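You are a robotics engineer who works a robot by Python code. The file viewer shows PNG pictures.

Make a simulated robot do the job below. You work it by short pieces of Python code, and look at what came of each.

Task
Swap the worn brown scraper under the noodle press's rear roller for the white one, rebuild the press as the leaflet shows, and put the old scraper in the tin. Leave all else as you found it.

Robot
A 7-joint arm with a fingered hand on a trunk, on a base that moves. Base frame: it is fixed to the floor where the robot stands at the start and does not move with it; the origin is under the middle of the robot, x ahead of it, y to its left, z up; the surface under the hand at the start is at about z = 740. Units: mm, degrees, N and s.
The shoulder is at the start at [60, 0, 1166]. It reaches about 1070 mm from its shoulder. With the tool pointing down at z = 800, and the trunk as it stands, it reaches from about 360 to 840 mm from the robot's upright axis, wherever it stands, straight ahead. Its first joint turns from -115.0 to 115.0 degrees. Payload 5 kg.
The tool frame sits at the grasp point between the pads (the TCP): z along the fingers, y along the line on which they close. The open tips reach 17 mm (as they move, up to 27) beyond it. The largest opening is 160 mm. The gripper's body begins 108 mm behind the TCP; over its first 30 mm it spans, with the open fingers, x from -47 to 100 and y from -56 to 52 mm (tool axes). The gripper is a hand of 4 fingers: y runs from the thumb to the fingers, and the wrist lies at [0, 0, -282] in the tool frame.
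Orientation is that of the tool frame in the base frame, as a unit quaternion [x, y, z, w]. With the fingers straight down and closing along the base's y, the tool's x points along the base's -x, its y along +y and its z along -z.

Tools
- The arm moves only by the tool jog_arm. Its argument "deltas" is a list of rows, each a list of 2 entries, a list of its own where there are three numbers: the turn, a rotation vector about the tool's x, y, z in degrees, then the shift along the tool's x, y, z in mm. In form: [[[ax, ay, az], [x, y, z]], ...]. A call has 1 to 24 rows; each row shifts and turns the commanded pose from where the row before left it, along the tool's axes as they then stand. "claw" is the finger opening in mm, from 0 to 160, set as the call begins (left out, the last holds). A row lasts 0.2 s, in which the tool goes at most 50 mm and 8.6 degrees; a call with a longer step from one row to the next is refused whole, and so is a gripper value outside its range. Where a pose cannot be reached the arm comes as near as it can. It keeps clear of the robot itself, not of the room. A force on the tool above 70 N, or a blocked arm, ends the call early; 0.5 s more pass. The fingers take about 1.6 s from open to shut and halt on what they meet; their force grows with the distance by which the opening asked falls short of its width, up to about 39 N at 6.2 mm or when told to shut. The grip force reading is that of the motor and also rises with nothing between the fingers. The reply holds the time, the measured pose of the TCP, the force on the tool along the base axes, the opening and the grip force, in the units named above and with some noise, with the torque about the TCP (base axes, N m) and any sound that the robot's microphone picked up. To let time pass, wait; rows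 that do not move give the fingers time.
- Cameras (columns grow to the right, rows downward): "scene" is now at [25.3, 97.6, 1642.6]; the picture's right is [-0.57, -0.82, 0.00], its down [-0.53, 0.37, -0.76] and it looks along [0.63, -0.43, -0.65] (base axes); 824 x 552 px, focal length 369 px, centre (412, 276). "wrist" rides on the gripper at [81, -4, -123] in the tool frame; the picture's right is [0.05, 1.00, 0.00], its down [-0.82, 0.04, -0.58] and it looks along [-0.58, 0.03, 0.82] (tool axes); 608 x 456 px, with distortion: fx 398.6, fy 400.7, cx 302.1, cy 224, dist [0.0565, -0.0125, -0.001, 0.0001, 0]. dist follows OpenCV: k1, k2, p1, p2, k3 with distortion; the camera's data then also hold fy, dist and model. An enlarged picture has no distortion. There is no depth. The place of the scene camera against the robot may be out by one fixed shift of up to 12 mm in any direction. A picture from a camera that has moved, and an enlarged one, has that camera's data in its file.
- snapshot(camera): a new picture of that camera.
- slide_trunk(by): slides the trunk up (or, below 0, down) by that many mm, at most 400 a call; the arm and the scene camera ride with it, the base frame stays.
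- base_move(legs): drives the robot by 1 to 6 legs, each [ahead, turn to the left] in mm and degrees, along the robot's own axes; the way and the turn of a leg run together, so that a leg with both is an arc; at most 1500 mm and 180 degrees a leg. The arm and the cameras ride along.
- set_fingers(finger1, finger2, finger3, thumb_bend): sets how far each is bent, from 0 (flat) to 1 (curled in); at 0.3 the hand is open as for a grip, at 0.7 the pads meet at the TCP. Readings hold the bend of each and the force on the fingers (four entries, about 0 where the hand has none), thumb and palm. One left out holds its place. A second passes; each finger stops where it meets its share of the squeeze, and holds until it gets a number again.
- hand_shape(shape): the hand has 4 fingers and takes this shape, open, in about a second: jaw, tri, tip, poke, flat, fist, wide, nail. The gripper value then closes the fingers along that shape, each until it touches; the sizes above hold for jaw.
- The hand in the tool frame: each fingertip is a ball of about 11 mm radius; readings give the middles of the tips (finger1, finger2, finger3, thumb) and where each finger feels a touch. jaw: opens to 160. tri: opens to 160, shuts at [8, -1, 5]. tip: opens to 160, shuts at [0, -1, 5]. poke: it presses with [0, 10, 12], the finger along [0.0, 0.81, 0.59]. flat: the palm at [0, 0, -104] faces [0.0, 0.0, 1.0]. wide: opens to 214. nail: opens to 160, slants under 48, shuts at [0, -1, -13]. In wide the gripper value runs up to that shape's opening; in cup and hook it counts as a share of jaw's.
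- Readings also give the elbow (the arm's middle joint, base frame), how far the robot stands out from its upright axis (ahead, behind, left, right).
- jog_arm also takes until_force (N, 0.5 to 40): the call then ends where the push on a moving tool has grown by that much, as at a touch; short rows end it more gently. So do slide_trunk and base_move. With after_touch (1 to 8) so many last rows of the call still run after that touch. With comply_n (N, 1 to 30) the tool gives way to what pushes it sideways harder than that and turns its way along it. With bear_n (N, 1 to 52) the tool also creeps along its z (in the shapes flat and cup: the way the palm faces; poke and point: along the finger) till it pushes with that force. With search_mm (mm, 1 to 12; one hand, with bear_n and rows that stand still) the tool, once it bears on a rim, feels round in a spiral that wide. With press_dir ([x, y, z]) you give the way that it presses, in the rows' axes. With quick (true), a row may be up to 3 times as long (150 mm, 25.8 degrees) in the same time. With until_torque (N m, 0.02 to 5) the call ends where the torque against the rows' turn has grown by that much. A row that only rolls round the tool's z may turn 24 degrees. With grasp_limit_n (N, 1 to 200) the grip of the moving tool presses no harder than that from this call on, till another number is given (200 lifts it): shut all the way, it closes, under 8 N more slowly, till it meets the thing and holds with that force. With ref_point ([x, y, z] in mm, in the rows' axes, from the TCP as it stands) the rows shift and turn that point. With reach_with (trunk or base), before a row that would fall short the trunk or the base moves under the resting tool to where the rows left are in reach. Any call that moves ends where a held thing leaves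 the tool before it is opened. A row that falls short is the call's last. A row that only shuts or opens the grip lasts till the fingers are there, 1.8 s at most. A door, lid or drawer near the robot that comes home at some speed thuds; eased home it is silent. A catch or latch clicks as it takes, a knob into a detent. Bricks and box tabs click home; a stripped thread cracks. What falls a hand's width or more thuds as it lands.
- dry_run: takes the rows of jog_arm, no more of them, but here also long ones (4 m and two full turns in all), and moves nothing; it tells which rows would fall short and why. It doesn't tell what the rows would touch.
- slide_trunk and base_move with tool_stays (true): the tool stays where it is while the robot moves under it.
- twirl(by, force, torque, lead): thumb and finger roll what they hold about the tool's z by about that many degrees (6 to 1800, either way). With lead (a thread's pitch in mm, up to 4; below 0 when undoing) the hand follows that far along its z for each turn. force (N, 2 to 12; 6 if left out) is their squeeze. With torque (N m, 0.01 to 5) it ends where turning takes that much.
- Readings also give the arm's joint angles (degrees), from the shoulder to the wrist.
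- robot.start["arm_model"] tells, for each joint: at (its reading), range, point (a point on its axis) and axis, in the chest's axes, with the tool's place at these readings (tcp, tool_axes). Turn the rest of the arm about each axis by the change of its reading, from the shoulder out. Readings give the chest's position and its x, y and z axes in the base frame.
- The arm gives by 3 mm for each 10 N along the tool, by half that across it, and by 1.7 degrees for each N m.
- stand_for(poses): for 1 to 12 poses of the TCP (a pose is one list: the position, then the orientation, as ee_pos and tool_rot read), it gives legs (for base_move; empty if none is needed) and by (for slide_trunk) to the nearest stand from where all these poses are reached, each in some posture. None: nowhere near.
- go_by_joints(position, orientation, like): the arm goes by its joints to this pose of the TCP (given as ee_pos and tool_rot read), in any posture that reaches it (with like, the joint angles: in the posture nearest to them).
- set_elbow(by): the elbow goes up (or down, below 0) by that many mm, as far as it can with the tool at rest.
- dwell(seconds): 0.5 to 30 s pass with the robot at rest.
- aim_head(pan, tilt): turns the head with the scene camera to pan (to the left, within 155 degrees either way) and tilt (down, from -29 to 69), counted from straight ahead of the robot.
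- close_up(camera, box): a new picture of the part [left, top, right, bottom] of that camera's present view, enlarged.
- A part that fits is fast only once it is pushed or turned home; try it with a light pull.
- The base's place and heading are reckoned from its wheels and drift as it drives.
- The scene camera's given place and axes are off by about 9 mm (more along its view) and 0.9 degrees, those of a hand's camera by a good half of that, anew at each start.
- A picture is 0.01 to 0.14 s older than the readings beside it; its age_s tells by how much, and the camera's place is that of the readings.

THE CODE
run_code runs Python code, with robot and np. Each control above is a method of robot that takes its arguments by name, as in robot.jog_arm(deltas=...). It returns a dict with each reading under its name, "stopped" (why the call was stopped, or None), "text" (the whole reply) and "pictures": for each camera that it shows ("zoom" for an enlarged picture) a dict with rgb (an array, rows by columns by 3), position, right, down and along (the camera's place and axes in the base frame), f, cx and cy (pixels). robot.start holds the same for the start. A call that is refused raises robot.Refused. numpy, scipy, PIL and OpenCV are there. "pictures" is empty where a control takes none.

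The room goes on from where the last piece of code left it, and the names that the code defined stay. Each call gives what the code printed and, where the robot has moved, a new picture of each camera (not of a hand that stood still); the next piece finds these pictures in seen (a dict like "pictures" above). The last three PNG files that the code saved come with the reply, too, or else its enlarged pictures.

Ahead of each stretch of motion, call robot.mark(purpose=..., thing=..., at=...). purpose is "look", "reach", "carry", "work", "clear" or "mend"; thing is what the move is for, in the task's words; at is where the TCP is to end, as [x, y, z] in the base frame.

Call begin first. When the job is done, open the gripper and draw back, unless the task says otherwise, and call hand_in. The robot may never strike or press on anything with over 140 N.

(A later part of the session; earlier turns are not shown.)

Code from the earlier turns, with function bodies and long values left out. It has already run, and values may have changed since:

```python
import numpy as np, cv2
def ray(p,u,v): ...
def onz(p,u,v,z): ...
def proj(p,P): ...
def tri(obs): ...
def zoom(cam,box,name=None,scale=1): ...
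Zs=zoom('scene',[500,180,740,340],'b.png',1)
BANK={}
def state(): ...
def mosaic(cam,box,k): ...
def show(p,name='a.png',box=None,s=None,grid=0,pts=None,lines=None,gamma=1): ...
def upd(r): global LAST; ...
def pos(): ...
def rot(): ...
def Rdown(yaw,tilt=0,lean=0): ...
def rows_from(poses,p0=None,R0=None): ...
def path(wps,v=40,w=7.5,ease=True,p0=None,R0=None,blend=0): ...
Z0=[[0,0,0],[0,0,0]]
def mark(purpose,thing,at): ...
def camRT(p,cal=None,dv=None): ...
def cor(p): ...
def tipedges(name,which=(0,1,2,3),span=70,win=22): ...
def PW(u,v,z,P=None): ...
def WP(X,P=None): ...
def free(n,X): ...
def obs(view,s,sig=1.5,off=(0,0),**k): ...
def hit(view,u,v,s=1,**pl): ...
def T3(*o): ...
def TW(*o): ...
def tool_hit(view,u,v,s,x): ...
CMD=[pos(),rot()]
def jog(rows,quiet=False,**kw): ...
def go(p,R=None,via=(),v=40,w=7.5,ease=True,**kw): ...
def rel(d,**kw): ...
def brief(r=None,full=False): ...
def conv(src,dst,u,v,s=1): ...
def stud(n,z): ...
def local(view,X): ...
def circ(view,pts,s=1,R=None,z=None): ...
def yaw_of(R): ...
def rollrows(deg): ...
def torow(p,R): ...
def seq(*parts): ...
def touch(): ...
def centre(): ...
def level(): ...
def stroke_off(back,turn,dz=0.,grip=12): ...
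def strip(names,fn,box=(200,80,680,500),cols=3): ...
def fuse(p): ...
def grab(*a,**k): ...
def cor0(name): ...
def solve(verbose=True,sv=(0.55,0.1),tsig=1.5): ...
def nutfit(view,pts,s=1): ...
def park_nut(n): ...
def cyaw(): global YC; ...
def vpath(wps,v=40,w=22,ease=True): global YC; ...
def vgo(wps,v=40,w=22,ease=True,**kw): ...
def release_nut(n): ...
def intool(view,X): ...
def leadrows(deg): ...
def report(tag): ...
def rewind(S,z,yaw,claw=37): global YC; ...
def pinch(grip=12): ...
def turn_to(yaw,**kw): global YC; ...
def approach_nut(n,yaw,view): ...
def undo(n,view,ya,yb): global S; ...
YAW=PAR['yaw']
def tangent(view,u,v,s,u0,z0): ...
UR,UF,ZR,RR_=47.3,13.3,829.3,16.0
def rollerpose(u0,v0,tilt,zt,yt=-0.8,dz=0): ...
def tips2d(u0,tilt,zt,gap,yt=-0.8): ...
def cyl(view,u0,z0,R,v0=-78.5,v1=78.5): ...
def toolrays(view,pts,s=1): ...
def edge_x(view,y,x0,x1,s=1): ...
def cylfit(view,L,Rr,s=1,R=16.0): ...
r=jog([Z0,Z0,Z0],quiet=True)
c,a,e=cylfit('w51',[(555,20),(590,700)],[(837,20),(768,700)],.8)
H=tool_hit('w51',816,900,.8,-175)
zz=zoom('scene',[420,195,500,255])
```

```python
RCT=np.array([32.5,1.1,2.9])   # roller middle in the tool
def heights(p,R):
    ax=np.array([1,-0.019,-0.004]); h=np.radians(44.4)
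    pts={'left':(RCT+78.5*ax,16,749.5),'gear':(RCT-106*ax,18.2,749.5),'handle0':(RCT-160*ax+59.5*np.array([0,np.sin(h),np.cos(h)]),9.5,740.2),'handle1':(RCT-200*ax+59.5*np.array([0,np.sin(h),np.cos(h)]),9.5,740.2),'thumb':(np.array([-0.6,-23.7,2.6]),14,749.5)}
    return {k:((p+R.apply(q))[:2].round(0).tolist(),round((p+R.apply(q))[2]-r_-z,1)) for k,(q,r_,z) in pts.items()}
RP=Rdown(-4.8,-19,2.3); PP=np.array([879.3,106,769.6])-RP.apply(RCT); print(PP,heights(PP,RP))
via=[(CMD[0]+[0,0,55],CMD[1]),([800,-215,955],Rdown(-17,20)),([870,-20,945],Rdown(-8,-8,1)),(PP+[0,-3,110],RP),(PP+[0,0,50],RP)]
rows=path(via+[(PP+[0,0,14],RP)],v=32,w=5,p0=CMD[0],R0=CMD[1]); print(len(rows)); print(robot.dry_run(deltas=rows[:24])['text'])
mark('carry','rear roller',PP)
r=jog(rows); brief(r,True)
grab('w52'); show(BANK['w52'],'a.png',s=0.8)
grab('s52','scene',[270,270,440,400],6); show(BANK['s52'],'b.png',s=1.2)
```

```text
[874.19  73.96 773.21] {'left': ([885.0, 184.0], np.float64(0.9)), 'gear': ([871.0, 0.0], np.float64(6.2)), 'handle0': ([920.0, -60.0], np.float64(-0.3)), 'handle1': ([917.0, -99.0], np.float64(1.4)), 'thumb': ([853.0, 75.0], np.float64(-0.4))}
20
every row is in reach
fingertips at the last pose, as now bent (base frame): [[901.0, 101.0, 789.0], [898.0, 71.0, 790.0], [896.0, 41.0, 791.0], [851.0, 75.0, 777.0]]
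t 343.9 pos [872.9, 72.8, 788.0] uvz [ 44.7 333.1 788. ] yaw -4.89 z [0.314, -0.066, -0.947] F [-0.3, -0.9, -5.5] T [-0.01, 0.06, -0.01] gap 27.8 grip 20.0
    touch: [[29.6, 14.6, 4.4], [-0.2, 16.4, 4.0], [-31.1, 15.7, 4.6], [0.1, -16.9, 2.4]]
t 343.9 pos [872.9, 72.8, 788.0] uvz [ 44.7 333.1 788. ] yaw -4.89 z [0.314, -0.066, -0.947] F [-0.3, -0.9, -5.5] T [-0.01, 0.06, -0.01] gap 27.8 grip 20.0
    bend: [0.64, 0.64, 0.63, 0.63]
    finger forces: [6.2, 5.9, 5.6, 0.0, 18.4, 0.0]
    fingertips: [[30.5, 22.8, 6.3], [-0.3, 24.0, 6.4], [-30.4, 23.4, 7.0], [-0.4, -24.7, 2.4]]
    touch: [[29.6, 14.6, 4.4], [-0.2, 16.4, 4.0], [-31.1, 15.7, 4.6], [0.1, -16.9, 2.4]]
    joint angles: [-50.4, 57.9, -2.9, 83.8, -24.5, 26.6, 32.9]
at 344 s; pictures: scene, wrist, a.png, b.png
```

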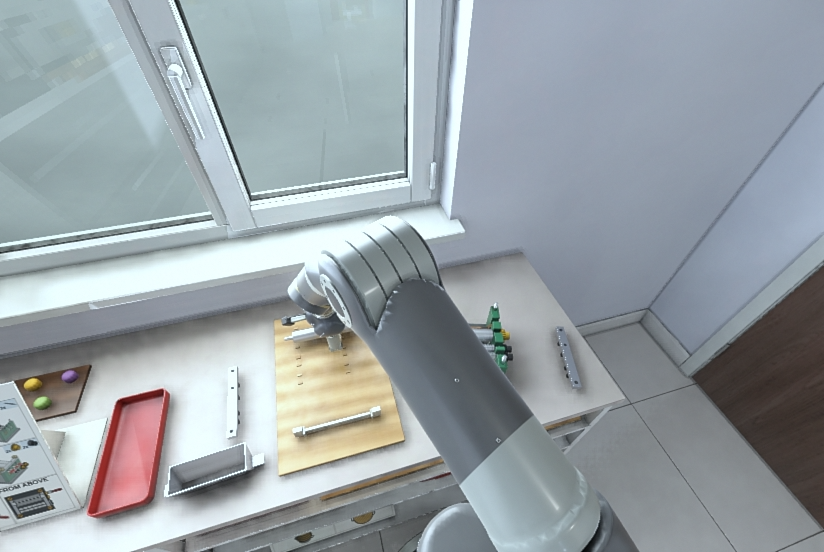

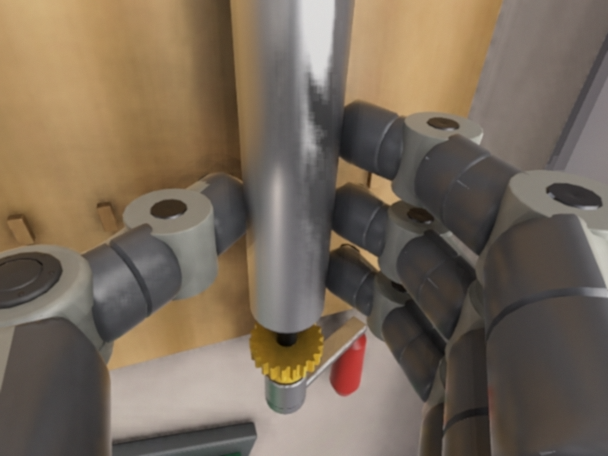

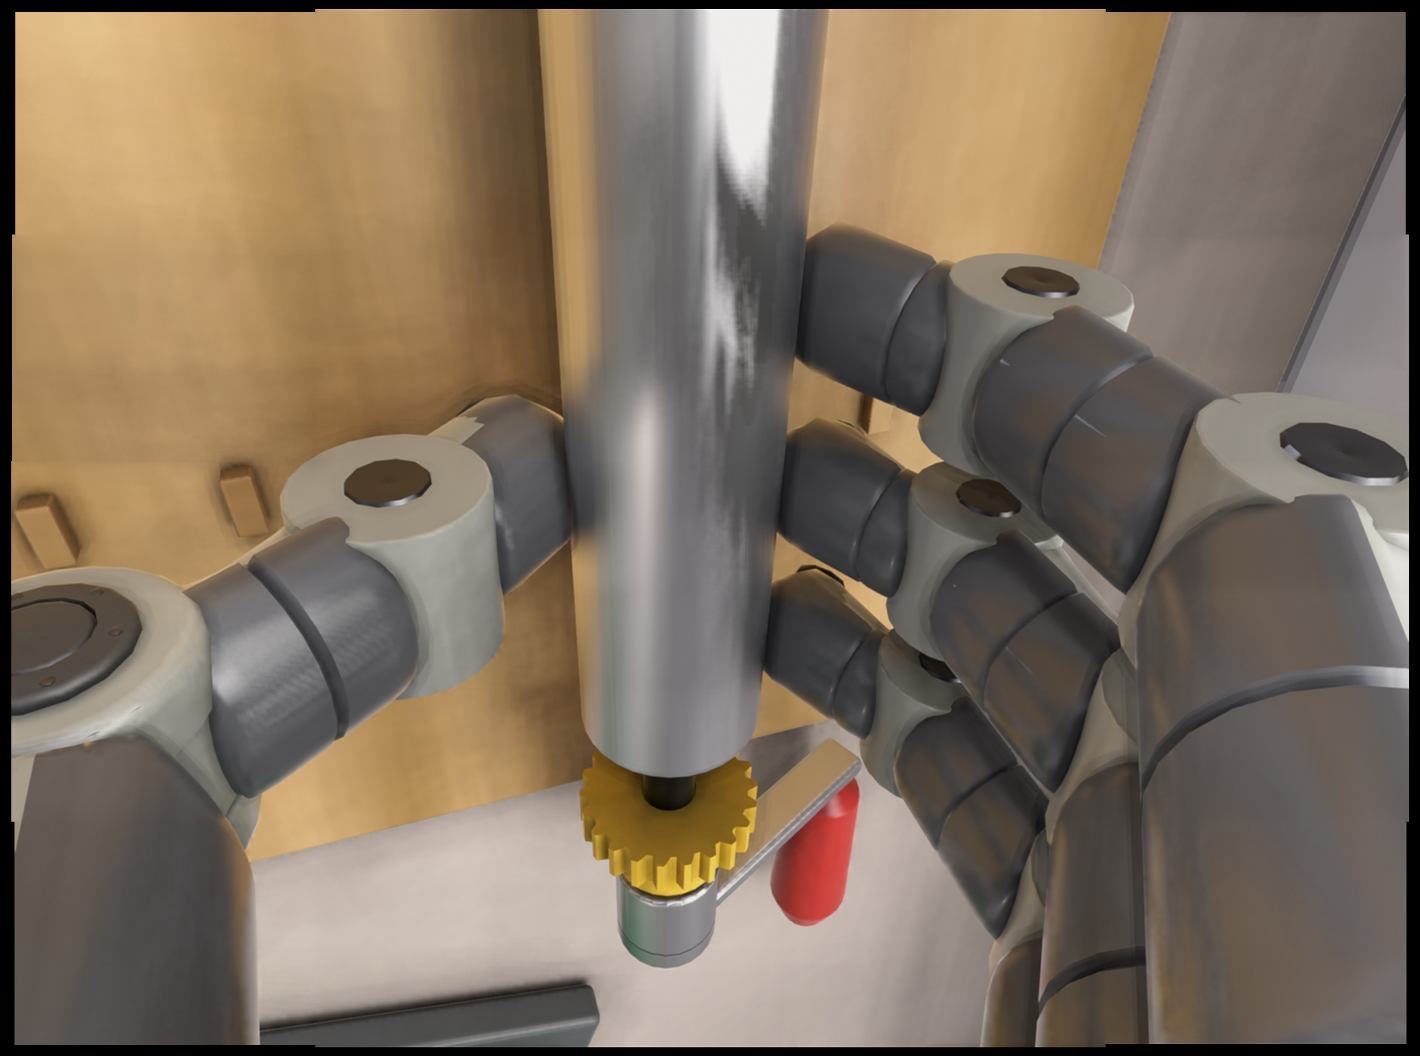

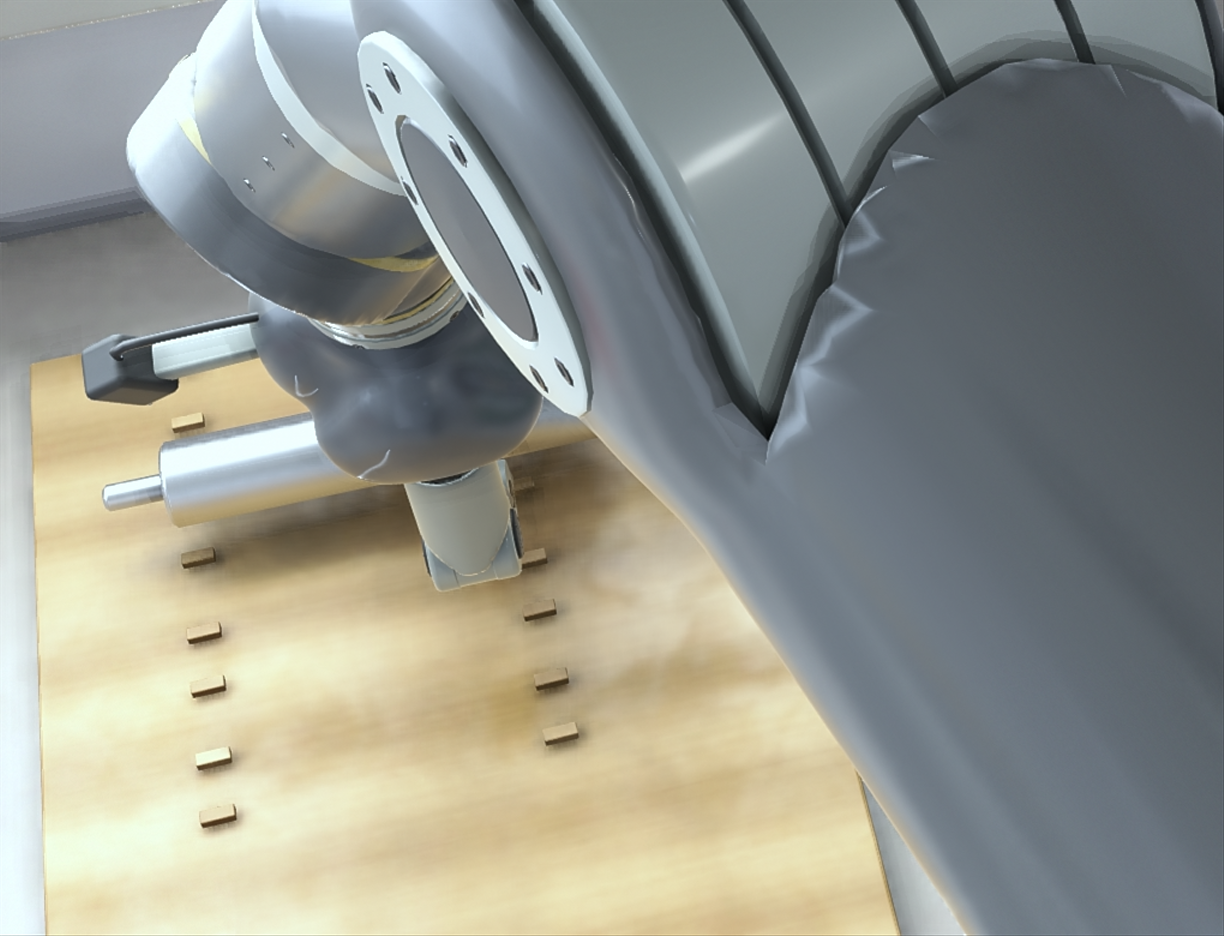

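```python
go(PP+[2.5,0,4],RP,v=5,ease=False,quiet=True)
r=rel([0,0,-12],v=1.5,ease=False,until_force=4); brief(r,True)
grab('w53'); show(BANK['w53'],'a.png',s=0.6)
print(heights(pos(),rot()))
```

```text
t 346.1 pos [875.2, 73.7, 777.7] uvz [ 46.5 334.8 777.7] yaw -5.07 z [0.313, -0.065, -0.948] F [-0.1, -1.3, -4.1] T [0.01, 0.1, -0.02] gap 27.8 grip 20.4
    touch: [[30.1, 15.2, 3.9], [-0.5, 16.6, 3.0], [-30.4, 15.7, 3.8], [0.8, -17.5, 2.6]]
    stopped in row 4: the force on the tool changed by as much as was asked; the commanded pose now lies on the row's line, as far along as the tool got
t 346.1 pos [875.2, 73.7, 777.7] uvz [ 46.5 334.8 777.7] yaw -5.07 z [0.313, -0.065, -0.948] F [-0.1, -1.3, -4.1] T [0.01, 0.1, -0.02] gap 27.8 grip 20.4
    bend: [0.64, 0.64, 0.63, 0.63]
    finger forces: [6.4, 6.1, 5.6, 0.0, 20.1, 0.0]
    fingertips: [[30.5, 22.8, 6.3], [-0.3, 24.0, 6.4], [-30.4, 23.4, 7.0], [-0.4, -24.7, 2.4]]
    touch: [[30.1, 15.2, 3.9], [-0.5, 16.6, 3.0], [-30.4, 15.7, 3.8], [0.8, -17.5, 2.6]]
    joint angles: [-50.4, 59.6, -3.0, 82.3, -24.4, 26.5, 33.0]
    stopped in row 4: the force on the tool changed by as much as was asked; the commanded pose now lies on the row's line, as far along as the tool got
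{'left': ([887.0, 184.0], np.float64(5.7)), 'gear': ([872.0, 0.0], np.float64(10.4)), 'handle0': ([920.0, -60.0], np.float64(3.4)), 'handle1': ([917.0, -100.0], np.float64(4.9)), 'thumb': ([854.0, 75.0], np.float64(4.2))}
at 346 s; pictures: scene, wrist, a.png
```

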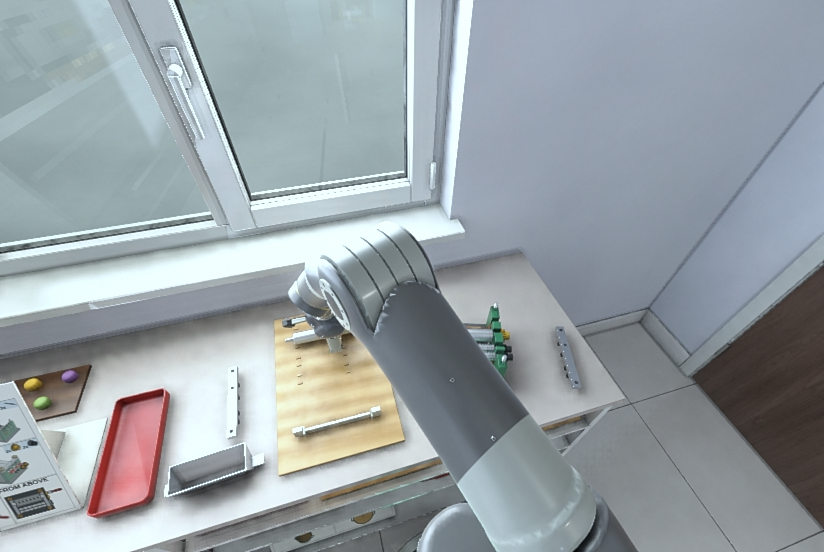

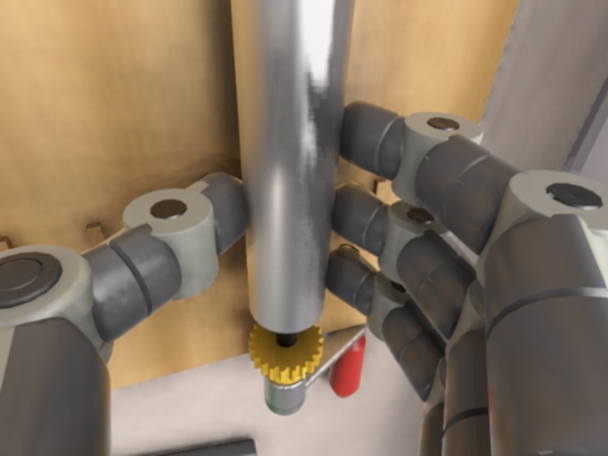

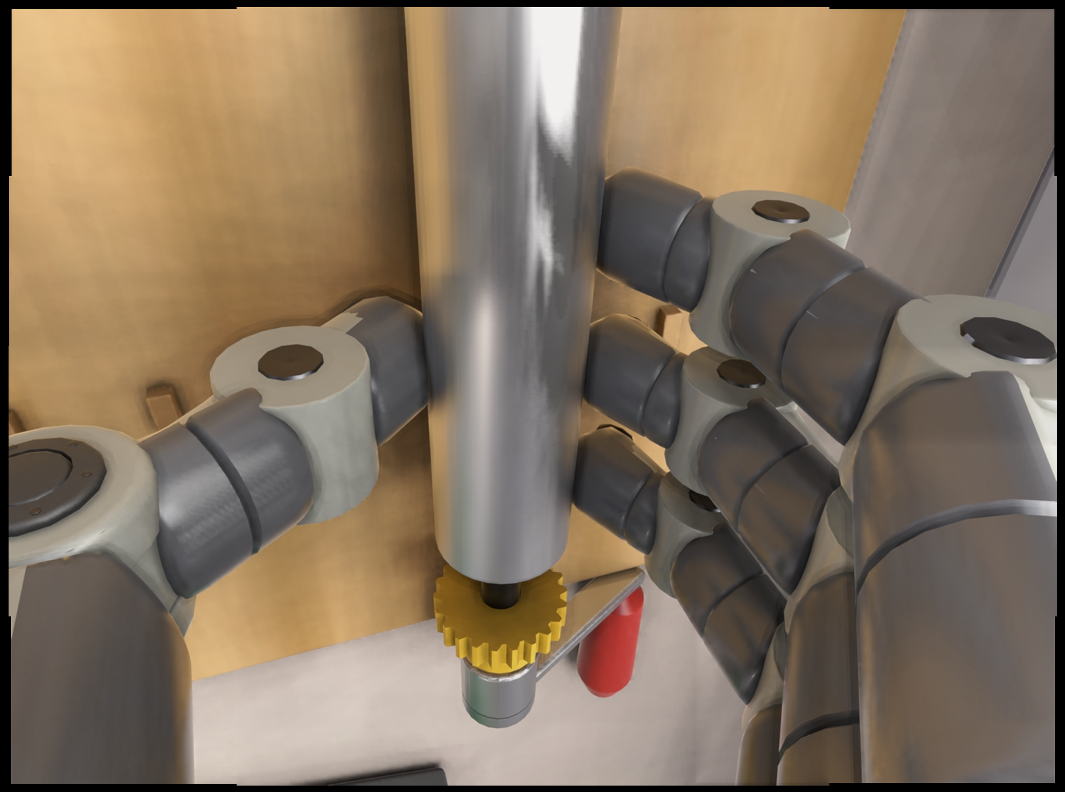

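```python
r=rel([0,0,-3.5],v=1.2,ease=False,until_force=8); print(heights(pos(),rot()))
mark('clear','rear roller',CMD[0]+[0,0,120])
r=jog([Z0,Z0],claw=35); 
grab('w54'); show(BANK['w54'],'a.png',s=0.8)
grab('s54','scene',[270,270,440,400],6); show(BANK['s54'],'b.png',s=1.2)
```

```text
t 347.6 pos [875.1, 73.7, 777.7] uvz [ 46.4 334.8 777.7] yaw -4.97 z [0.311, -0.066, -0.948] F [-0.9, -1.2, -3.0] T [-0.07, 0.05, -0.04] gap 27.5 grip 19.7
    touch: [[29.6, 15.6, 4.1], [-0.4, 15.1, 3.8], [-30.8, 15.6, 5.6], [0.2, -17.7, 3.5]]
    stopped in row 3: the force on the tool changed by as much as was asked; the commanded pose now lies on the row's line, as far along as the tool got
{'left': ([887.0, 184.0], np.float64(5.5)), 'gear': ([872.0, 0.0], np.float64(10.5)), 'handle0': ([920.0, -60.0], np.float64(3.5)), 'handle1': ([917.0, -100.0], np.float64(5.1)), 'thumb': ([853.0, 75.0], np.float64(4.3))}
t 348.9 pos [876.0, 74.5, 777.4] uvz [ 47.  335.8 777.4] yaw -5.02 z [0.316, -0.062, -0.947] F [0.4, -1.4, 3.4] T [0.01, 0.06, -0.01] gap 33.4 grip 0.0
    mean force: [0.07, -0.58, 0.71]
    touch: [-, -, -, [7.2, -29.2, 16.6]]
at 349 s; pictures: scene, wrist, a.png, b.png
```

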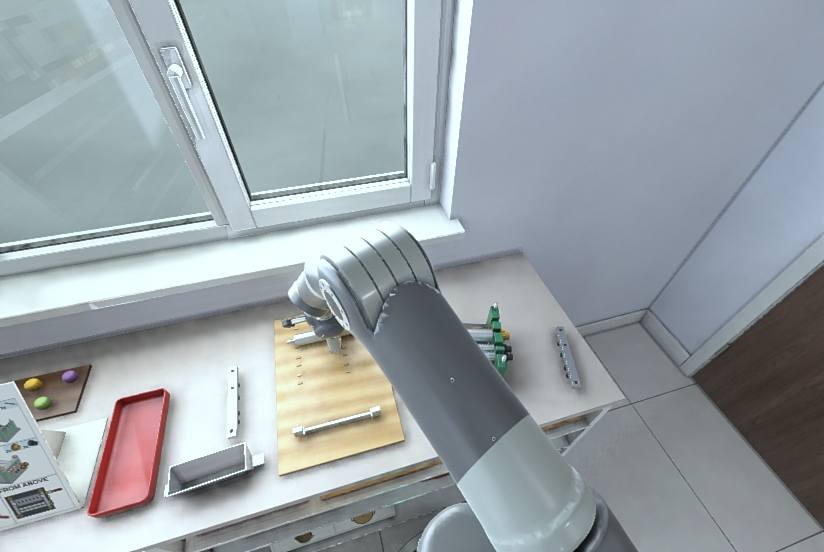

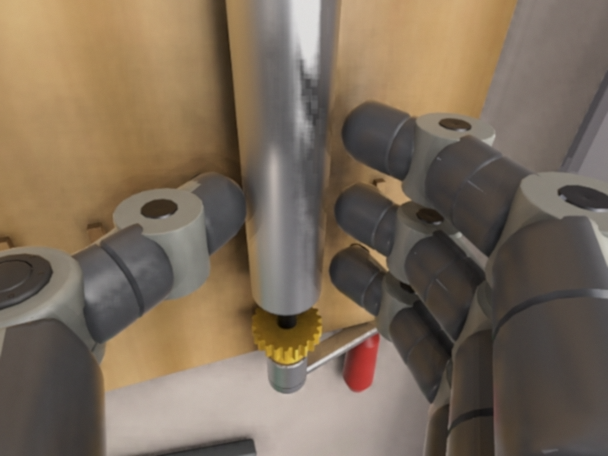

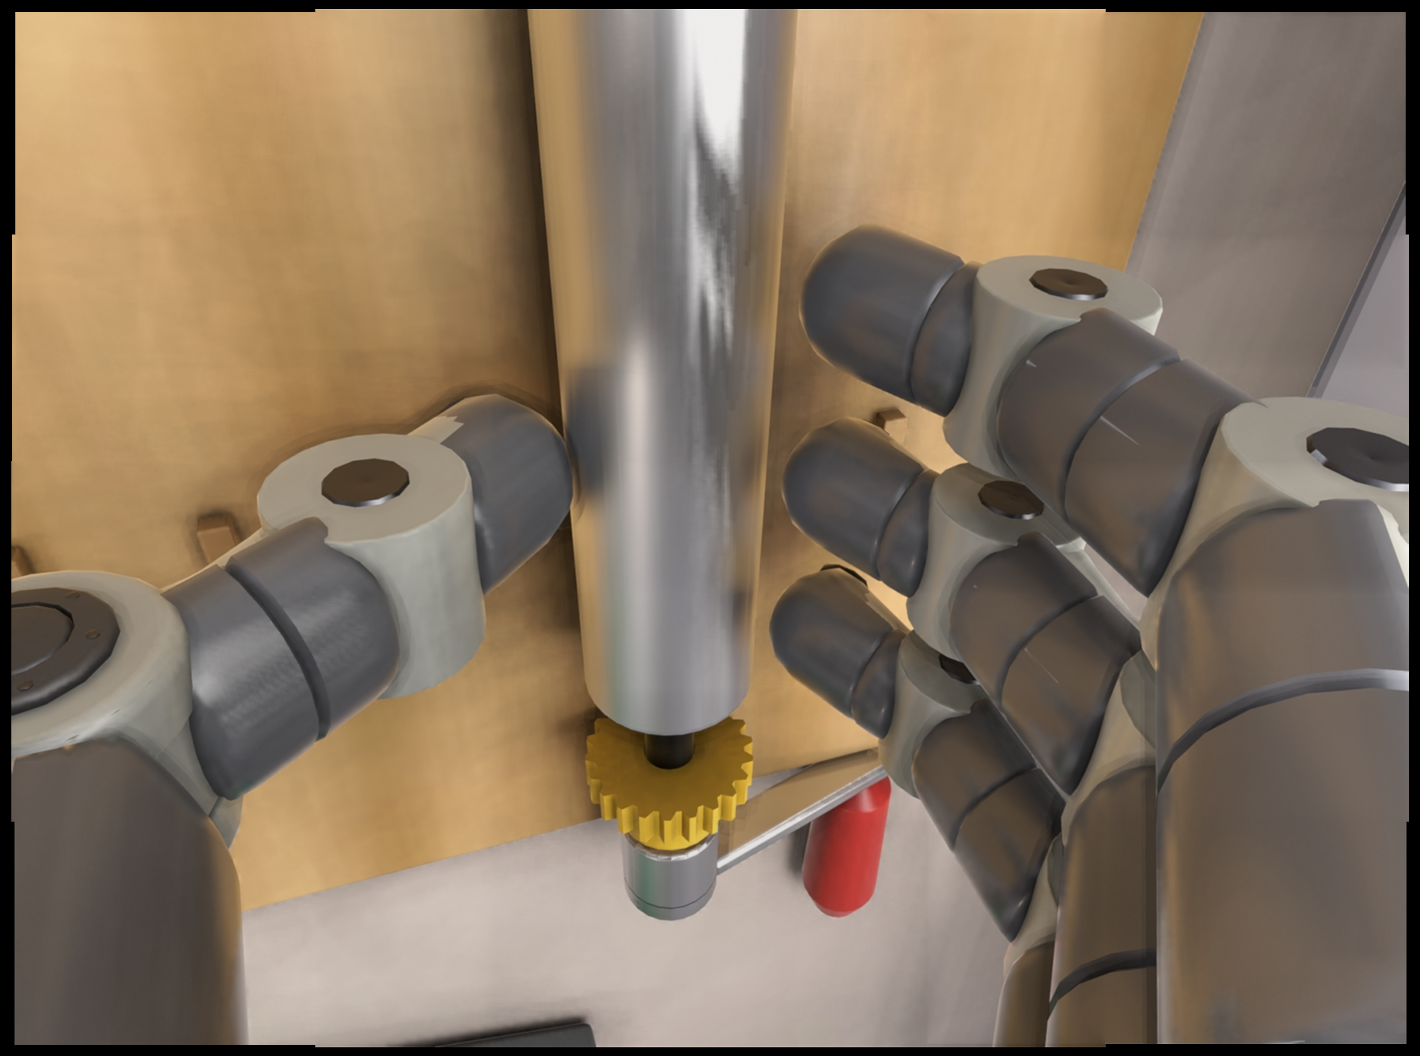

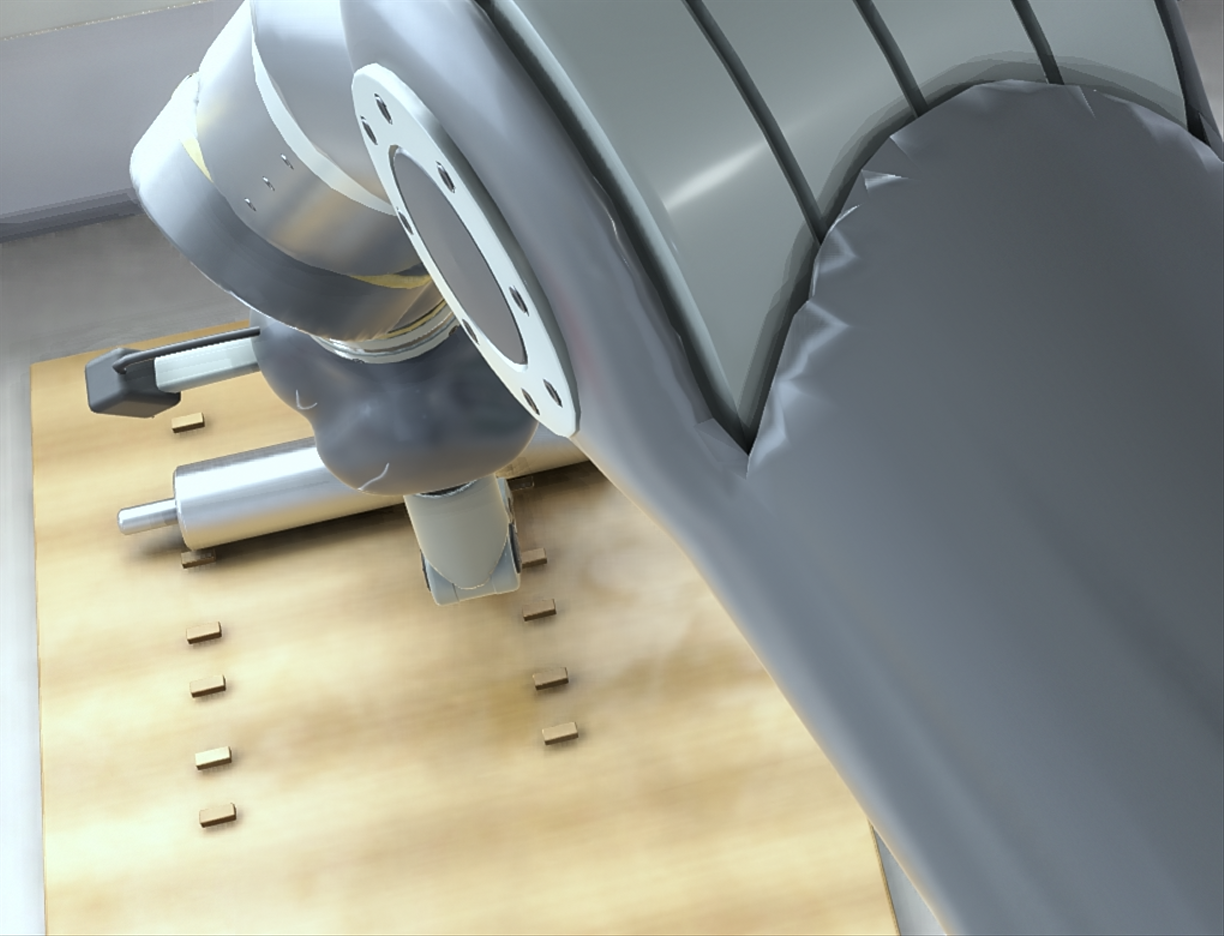

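```python
show(BANK['w51'],'a.png',box=(950,0,1400,620),s=1.7,grid=50,gamma=0.7)
print('white scraper tri')
print(TW(('s2b',1,719,696),('w9',.8,319,108)), TW(('s2b',1,726,748),('w9',.8,352,86)))
for n,(u,v) in dict(Rtop_out_back=(718,695),Rtop_out_front=(723,718),Rbot_out_front=(726,749),Ltop_out_back=(195,830),Ltop_out_front=(197,855),Lbot_out_front=(217,883),bar_top_back_L=(268,830),bar_top_front_L=(270,845),bar_bot_front_L=(278,861),bar_top_back_R=(658,729),bar_top_front_R=(661,741),bar_bot_front_R=(665,757)).items():
    print(n,[onz(cor('s2b'),u,v,z).round(1)[:2].tolist() for z in (750,765,780)])
show(BANK['s2b'],'b.png',box=(170,670,750,910),s=2.4,grid=50)
show(BANK['w8'],'c.png',box=(820,1100,1050,1320),s=3,grid=50)
```

```text
white scraper tri
(array([629.2,  16.5, 779.2]), [0.2, 0.2]) (array([625.1,  16. , 739.3]), [1.4, 1.4])
Rtop_out_back [[642.3, 15.3], [635.8, 16.1], [629.3, 17.0]]
Rtop_out_front [[632.5, 15.9], [626.2, 16.8], [619.9, 17.6]]
Rbot_out_front [[620.1, 18.1], [613.9, 18.9], [607.8, 19.8]]
Ltop_out_back [[655.4, 221.0], [648.6, 218.3], [641.9, 215.6]]
Ltop_out_front [[645.5, 221.3], [639.0, 218.7], [632.4, 216.0]]
Lbot_out_front [[632.5, 215.3], [626.1, 212.8], [619.8, 210.2]]
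bar_top_back_L [[646.3, 194.3], [639.7, 192.1], [633.2, 189.9]]
bar_top_front_L [[640.3, 194.3], [633.9, 192.1], [627.4, 189.9]]
bar_bot_front_L [[633.3, 192.3], [626.9, 190.1], [620.6, 187.9]]
bar_top_back_R [[636.5, 41.7], [630.1, 42.1], [623.7, 42.5]]
bar_top_front_R [[631.5, 41.7], [625.1, 42.2], [618.8, 42.6]]
bar_bot_front_R [[624.7, 41.8], [618.5, 42.3], [612.3, 42.7]]
at 349 s; pictures: a.png, b.png, c.png
```

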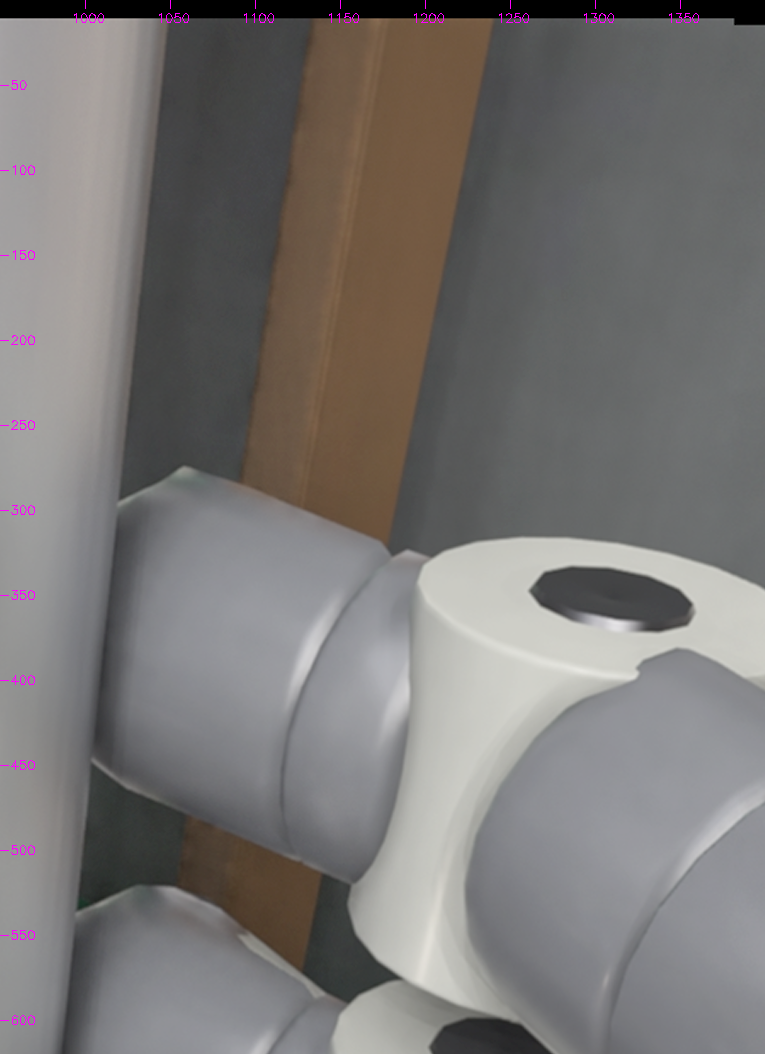

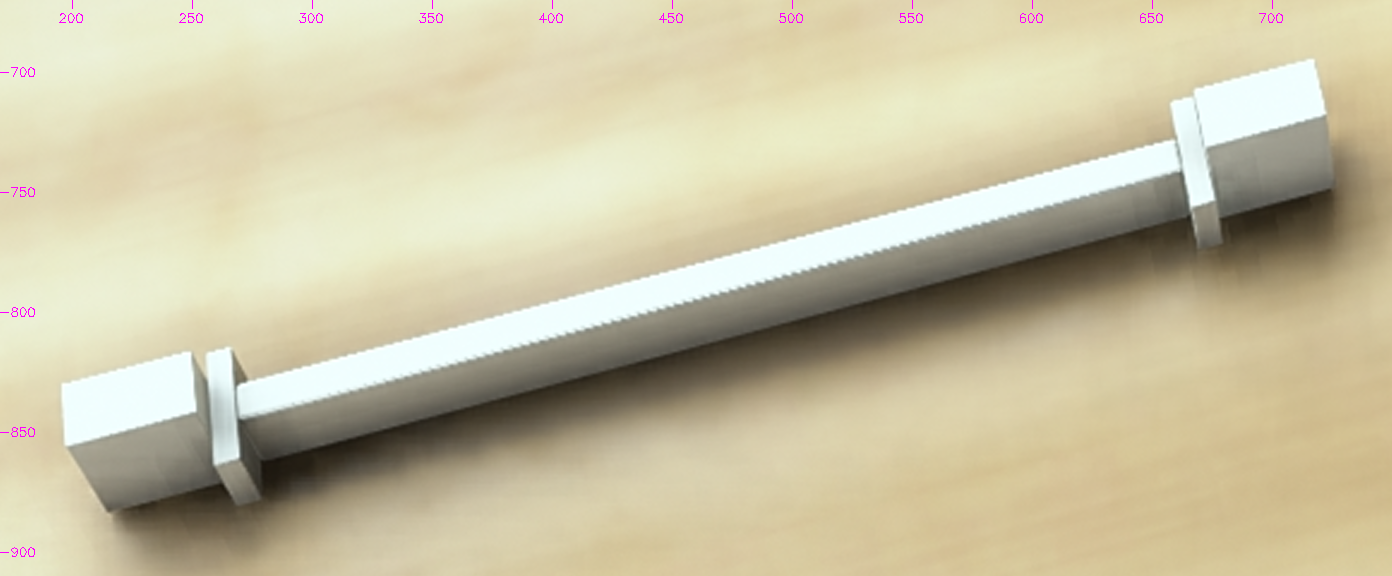

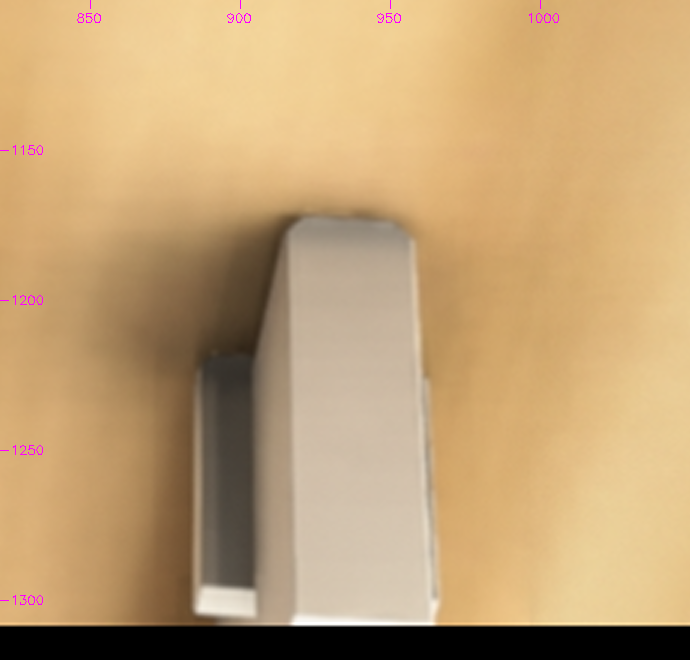

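```python
print([hit('w51',1127,50,a=44.4).round(1),hit('w51',1170,50,a=50.2).round(1),hit('w51',1232,50,a=50.2).round(1)],[hit('w51',1127,50,z=811).round(1),hit('w51',1170,50,z=811).round(1)])
print('cutter radius',[tangent('w32',a,b,.8,-26.7,829.5) for a,b in [(770,172),(770,287)]],[tangent('w41',a,b,.8,-26.7,829.5) for a,b in [(543,60),(640,60),(549,300),(638,300)]])
print('DIP planes',[tool_hit('w51',391,483,.8,x).round(1) for x in (12,13,14,15)])
def clear(tilt,zt,gap,flip=False,yt=-0.3):
    R=Rdown(YAW+180,-tilt) if flip else Rdown(YAW,tilt); p=PW(UF,0,ZR)-R.apply([0,yt,zt]); o={}
    yT=-gap/2-12.6; yF=gap/2+10.3
    sT=np.radians(30); sF=np.radians(45)
    pts={'T':([0,yT,3.6],12.2),'Tn':([0,yT+0.3,16.8],0.6),'Tn2':([0,yT-10,11],0.8),'F':([0,yF,6.1],10.5),'Fn':([0,yF-2,18.3],0.6),'Fn2':([0,yF+9,12.5],0.8),'FD':([0,yF+18.5,-12.7],11.5)}
    for k,(q,r_) in pts.items():
        w=WP(p+R.apply(q)); u,z=w[0],w[2]
        dc=np.hypot(u+26.7,z-829.5)-11.2-r_; ds=np.hypot(max(44.3-u,0,u-50.3),max(z-811,0))-r_
        o[k]=round(min(dc,ds),1)
    return o
for flip in (False,True):
  for tilt in (20,23,26):
    for zt in (8,9.5,11):
        print(flip,tilt,zt,'open',{k:float(v) for k,v in clear(tilt,zt,36,flip).items() if v<3},'shut',{k:float(v) for k,v in clear(tilt,zt,27,flip).items() if v<3})
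```

```text
[array([ 44.4,  27.1, 813.4]), array([ 50.2,  27.9, 813.6]), array([ 50.2,  26.6, 796.7])] [array([ 43.1,  26.7, 811. ]), array([ 48.9,  27.5, 811. ])]
cutter radius [10.5, -10.34] [9.61, -10.8, 10.57, -10.99]
DIP planes [array([ 12. , -36.1, -16.6]), array([ 13. , -35.6, -18.1]), array([ 14. , -35. , -19.6]), array([ 15. , -34.5, -21.1])]
False 20 8 open {'T': -4.1, 'Tn': -2.8, 'Tn2': -1.2, 'F': 0.4, 'Fn2': 0.4} shut {'T': -1.9, 'Tn': 1.2, 'Tn2': -1.3, 'Fn2': 2.3}
False 20 9.5 open {'T': -2.7, 'Tn': -2.0, 'Tn2': 0.3, 'F': 1.6, 'Fn2': 1.8} shut {'T': -0.7, 'Tn': 1.8, 'Tn2': 0.1}
False 20 11 open {'T': -1.2, 'Tn': -0.9, 'Tn2': 1.7, 'F': 2.8} shut {'T': 0.6, 'Tn': 2.6, 'Tn2': 1.6}
False 23 8 open {'T': -2.5, 'Tn': -2.2, 'Tn2': 0.9, 'F': -0.8, 'Fn2': -0.8} shut {'T': -0.7, 'Tn': 1.4, 'Tn2': 0.5, 'F': 2.9, 'Fn2': 1.8}
False 23 9.5 open {'T': -1.1, 'Tn': -1.1, 'Tn2': 2.4, 'F': 0.3, 'Fn2': 0.0} shut {'T': 0.7, 'Tn': 2.2, 'Tn2': 2.0, 'Fn2': 2.3}
False 23 11 open {'T': 0.4, 'Tn': 0.1, 'F': 1.5, 'Fn2': 1.4} shut {'T': 2.0}
False 26 8 open {'T': -0.9, 'Tn': -1.3, 'F': -1.8, 'Fn2': -0.8} shut {'T': 0.6, 'Tn': 1.8, 'Tn2': 2.4, 'F': 2.2, 'Fn2': 2.4}
False 26 9.5 open {'T': 0.6, 'Tn': -0.1, 'F': -0.9, 'Fn2': -0.8} shut {'T': 2.0, 'Tn': 2.8, 'F': 2.8, 'Fn2': 2.0}
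False 26 11 open {'T': 2.0, 'Tn': 1.2, 'F': 0.1, 'Fn2': -0.3} shut {'Fn2': 2.3}
True 20 8 open {'T': -0.1, 'Tn2': 0.9, 'F': -3.8, 'Fn': -0.3, 'Fn2': -3.0} shut {'T': 2.4, 'Tn2': 2.4, 'F': -1.2, 'Fn2': -1.9}
True 20 9.5 open {'T': 1.3, 'Tn2': 2.3, 'F': -2.5, 'Fn': 0.2, 'Fn2': -1.5} shut {'F': -0.0, 'Fn2': -0.6}
True 20 11 open {'T': 2.7, 'F': -1.2, 'Fn': 0.9, 'Fn2': -0.0} shut {'F': 1.1, 'Fn2': 0.8}
True 23 8 open {'T': -1.6, 'Tn2': -0.8, 'F': -2.5, 'Fn': -0.3, 'Fn2': -1.0} shut {'T': 1.3, 'Tn2': 0.8, 'F': -0.1, 'Fn2': -0.4}
True 23 9.5 open {'T': -0.3, 'Tn2': 0.4, 'F': -1.1, 'Fn': 0.5, 'Fn2': 0.5} shut {'T': 2.3, 'Tn2': 2.1, 'F': 1.1, 'Fn2': 1.0}
True 23 11 open {'T': 1.1, 'Tn2': 1.8, 'F': 0.3, 'Fn': 1.3, 'Fn2': 2.0} shut {'F': 2.3, 'Fn2': 2.5}
True 26 8 open {'T': -3.0, 'Tn2': -0.8, 'F': -1.1, 'Fn': -0.0, 'Fn2': 0.9} shut {'T': 0.2, 'Tn2': -0.7, 'F': 1.0, 'Fn2': 1.2}
True 26 9.5 open {'T': -1.8, 'Tn2': -0.8, 'F': 0.3, 'Fn': 0.9, 'Fn2': 2.4} shut {'T': 1.2, 'Tn2': 0.5, 'F': 2.2, 'Fn2': 2.7}
True 26 11 open {'T': -0.5, 'Tn2': -0.2, 'F': 1.8, 'Fn': 2.0} shut {'T': 2.2, 'Tn2': 1.8}
at 349 s; pictures: none, as the robot has not moved
```

```python
print('rear roller in tool',cylfit('w54',[(528,20),(585,680)],[(797,20),(750,680)],.8))
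PG,RG=rollerpose(UF,-12,23,10.5,yt=-0.5)
p0=CMD[0].copy()
jog(seq(('to',p0+[0.8,0,3],None,3),('to',p0+[-2,0,22],None,10)),claw=44,quiet=True)
grab('w55'); show(BANK['w55'],'b.png',s=0.6)
mark('reach','front roller',PG)
go(PG-RG.apply([0,0,35]),RG,via=[(p0+[-12,0,90],None),([820,-60,935],Rdown(-12,0)),(PG-RG.apply([0,0,85]),RG)],v=40,claw=35); 
grab('w56'); show(BANK['w56'],'a.png',s=0.8,lines=cyl('w56',UF,ZR,16)+cyl('w56',-26.7,829.5,10.8)+[proj(cor('w56'),[PW(u,v,z) for v in np.linspace(-75,40,5)]) for u,z in ((44.4,812),(50.2,812),(50.2,795.3))])
```

```text
rear roller in tool (array([-1.4, 12. ]), array([-1.92, -2.22]), np.float64(0.39))
t 353.6 pos [737.9, -245.3, 870.3] uvz [ 32.3 -12.2 870.3] yaw -20.78 z [-0.361, 0.137, -0.922] F [0.6, 0.4, -0.1] T [0.02, 0.01, -0.05] gap 34.6 grip 0.1
at 354 s; pictures: scene, wrist, b.png, a.png
```

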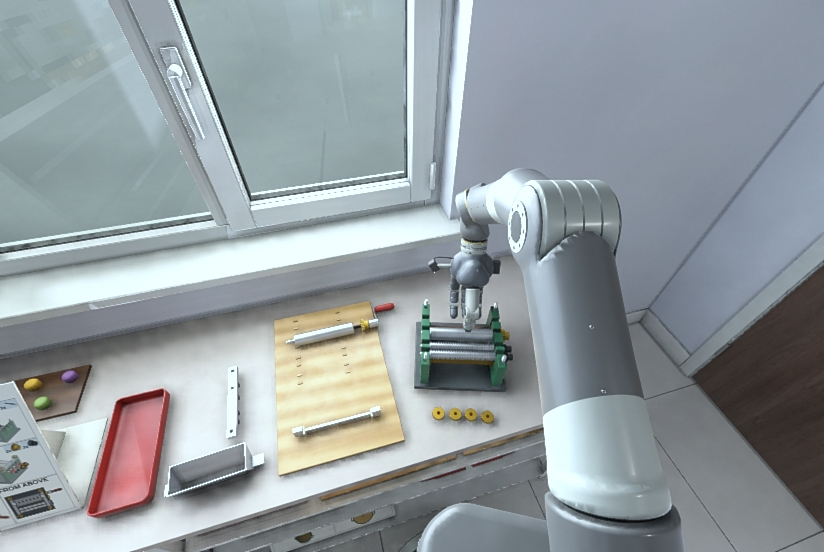

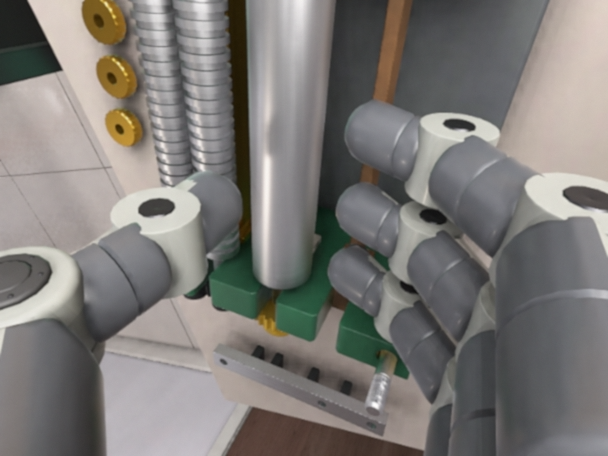

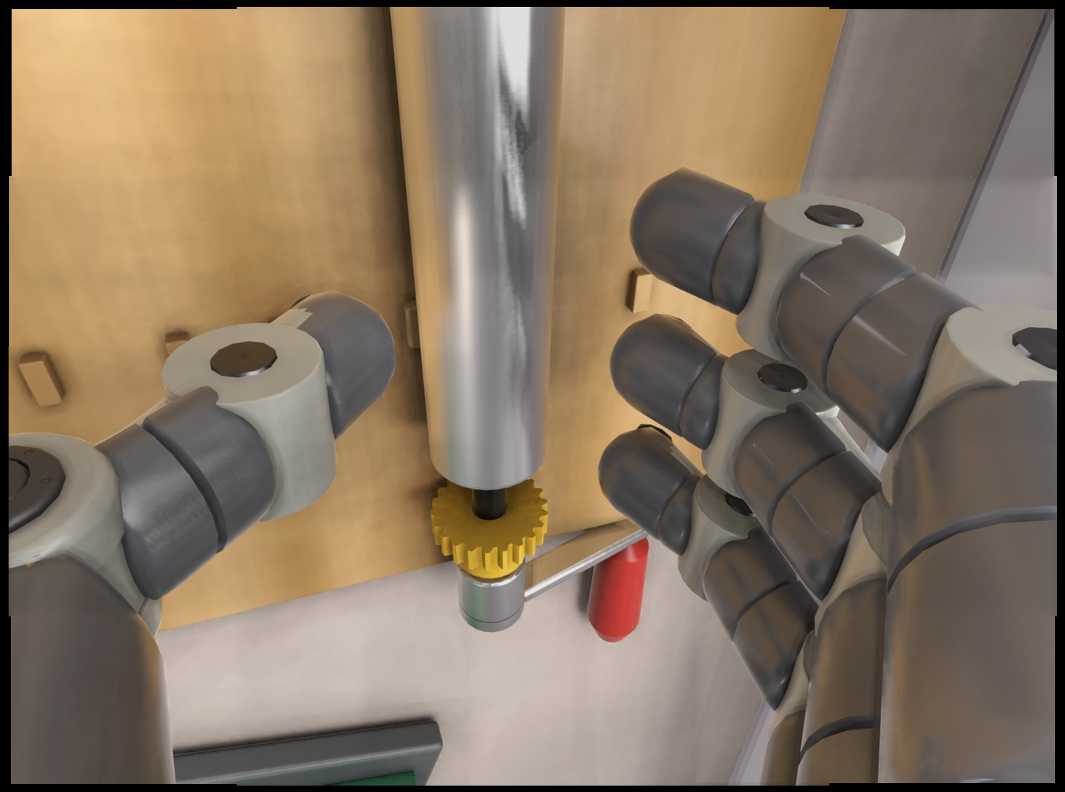

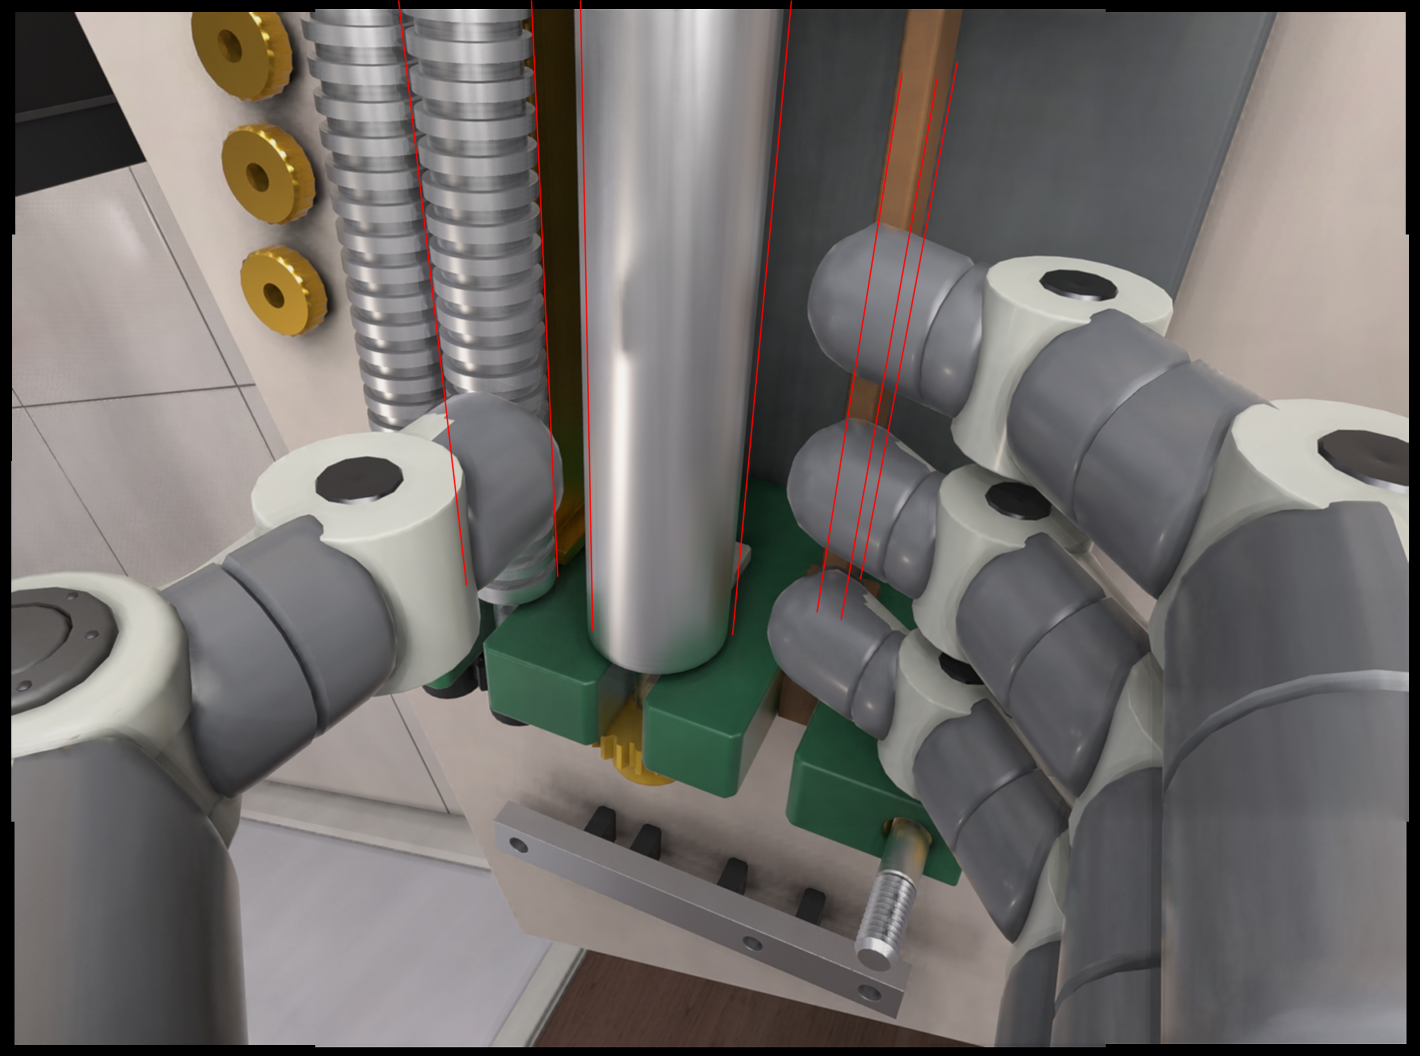

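```python
print(cylfit('w56',[(575,20),(588,620)],[(783,20),(728,620)],.8))
jog([[[0,0,0],[0,-0.3,15]],[[0,0,0],[0,-0.3,13]]],claw=32,quiet=True)
r=jog([[[0,0,0],[0,0,1.5]]]*8,until_force=5); brief(r,True)
grab('w57'); show(BANK['w57'],'a.png',s=0.8)
```

```text
(array([-2.6, 46.2]), array([ 0.14, -0.31]), np.float64(0.05))
t 356.6 pos [724.9, -239.0, 837.8] uvz [ 17.9 -11.  837.8] yaw -20.78 z [-0.361, 0.137, -0.922] F [1.4, -1.3, 2.4] T [0.05, 0.02, 0.0] gap 31.9 grip 0.0
    touch: [[29.8, 32.9, 13.8], -, -, [1.8, -25.9, 15.4]]
    stopped in row 8: the force on the tool changed by as much as was asked; the commanded pose now lies on the row's line, as far along as the tool got
t 356.6 pos [724.9, -239.0, 837.8] uvz [ 17.9 -11.  837.8] yaw -20.78 z [-0.361, 0.137, -0.922] F [1.4, -1.3, 2.4] T [0.05, 0.02, 0.0] gap 31.9 grip 0.0
    bend: [0.62, 0.62, 0.62, 0.62]
    finger forces: [0.8, 0.0, 0.1, 0.1, 3.8, 0.0]
    fingertips: [[30.4, 26.7, 6.0], [-0.7, 25.7, 5.8], [-30.2, 26.9, 5.6], [0.0, -27.5, 4.1]]
    touch: [[29.8, 32.9, 13.8], -, -, [1.8, -25.9, 15.4]]
    joint angles: [-13.6, 57.6, 2.1, 76.0, -23.0, 81.9, -18.2]
    stopped in row 8: the force on the tool changed by as much as was asked; the commanded pose now lies on the row's line, as far along as the tool got
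at 357 s; pictures: scene, wrist, a.png
```

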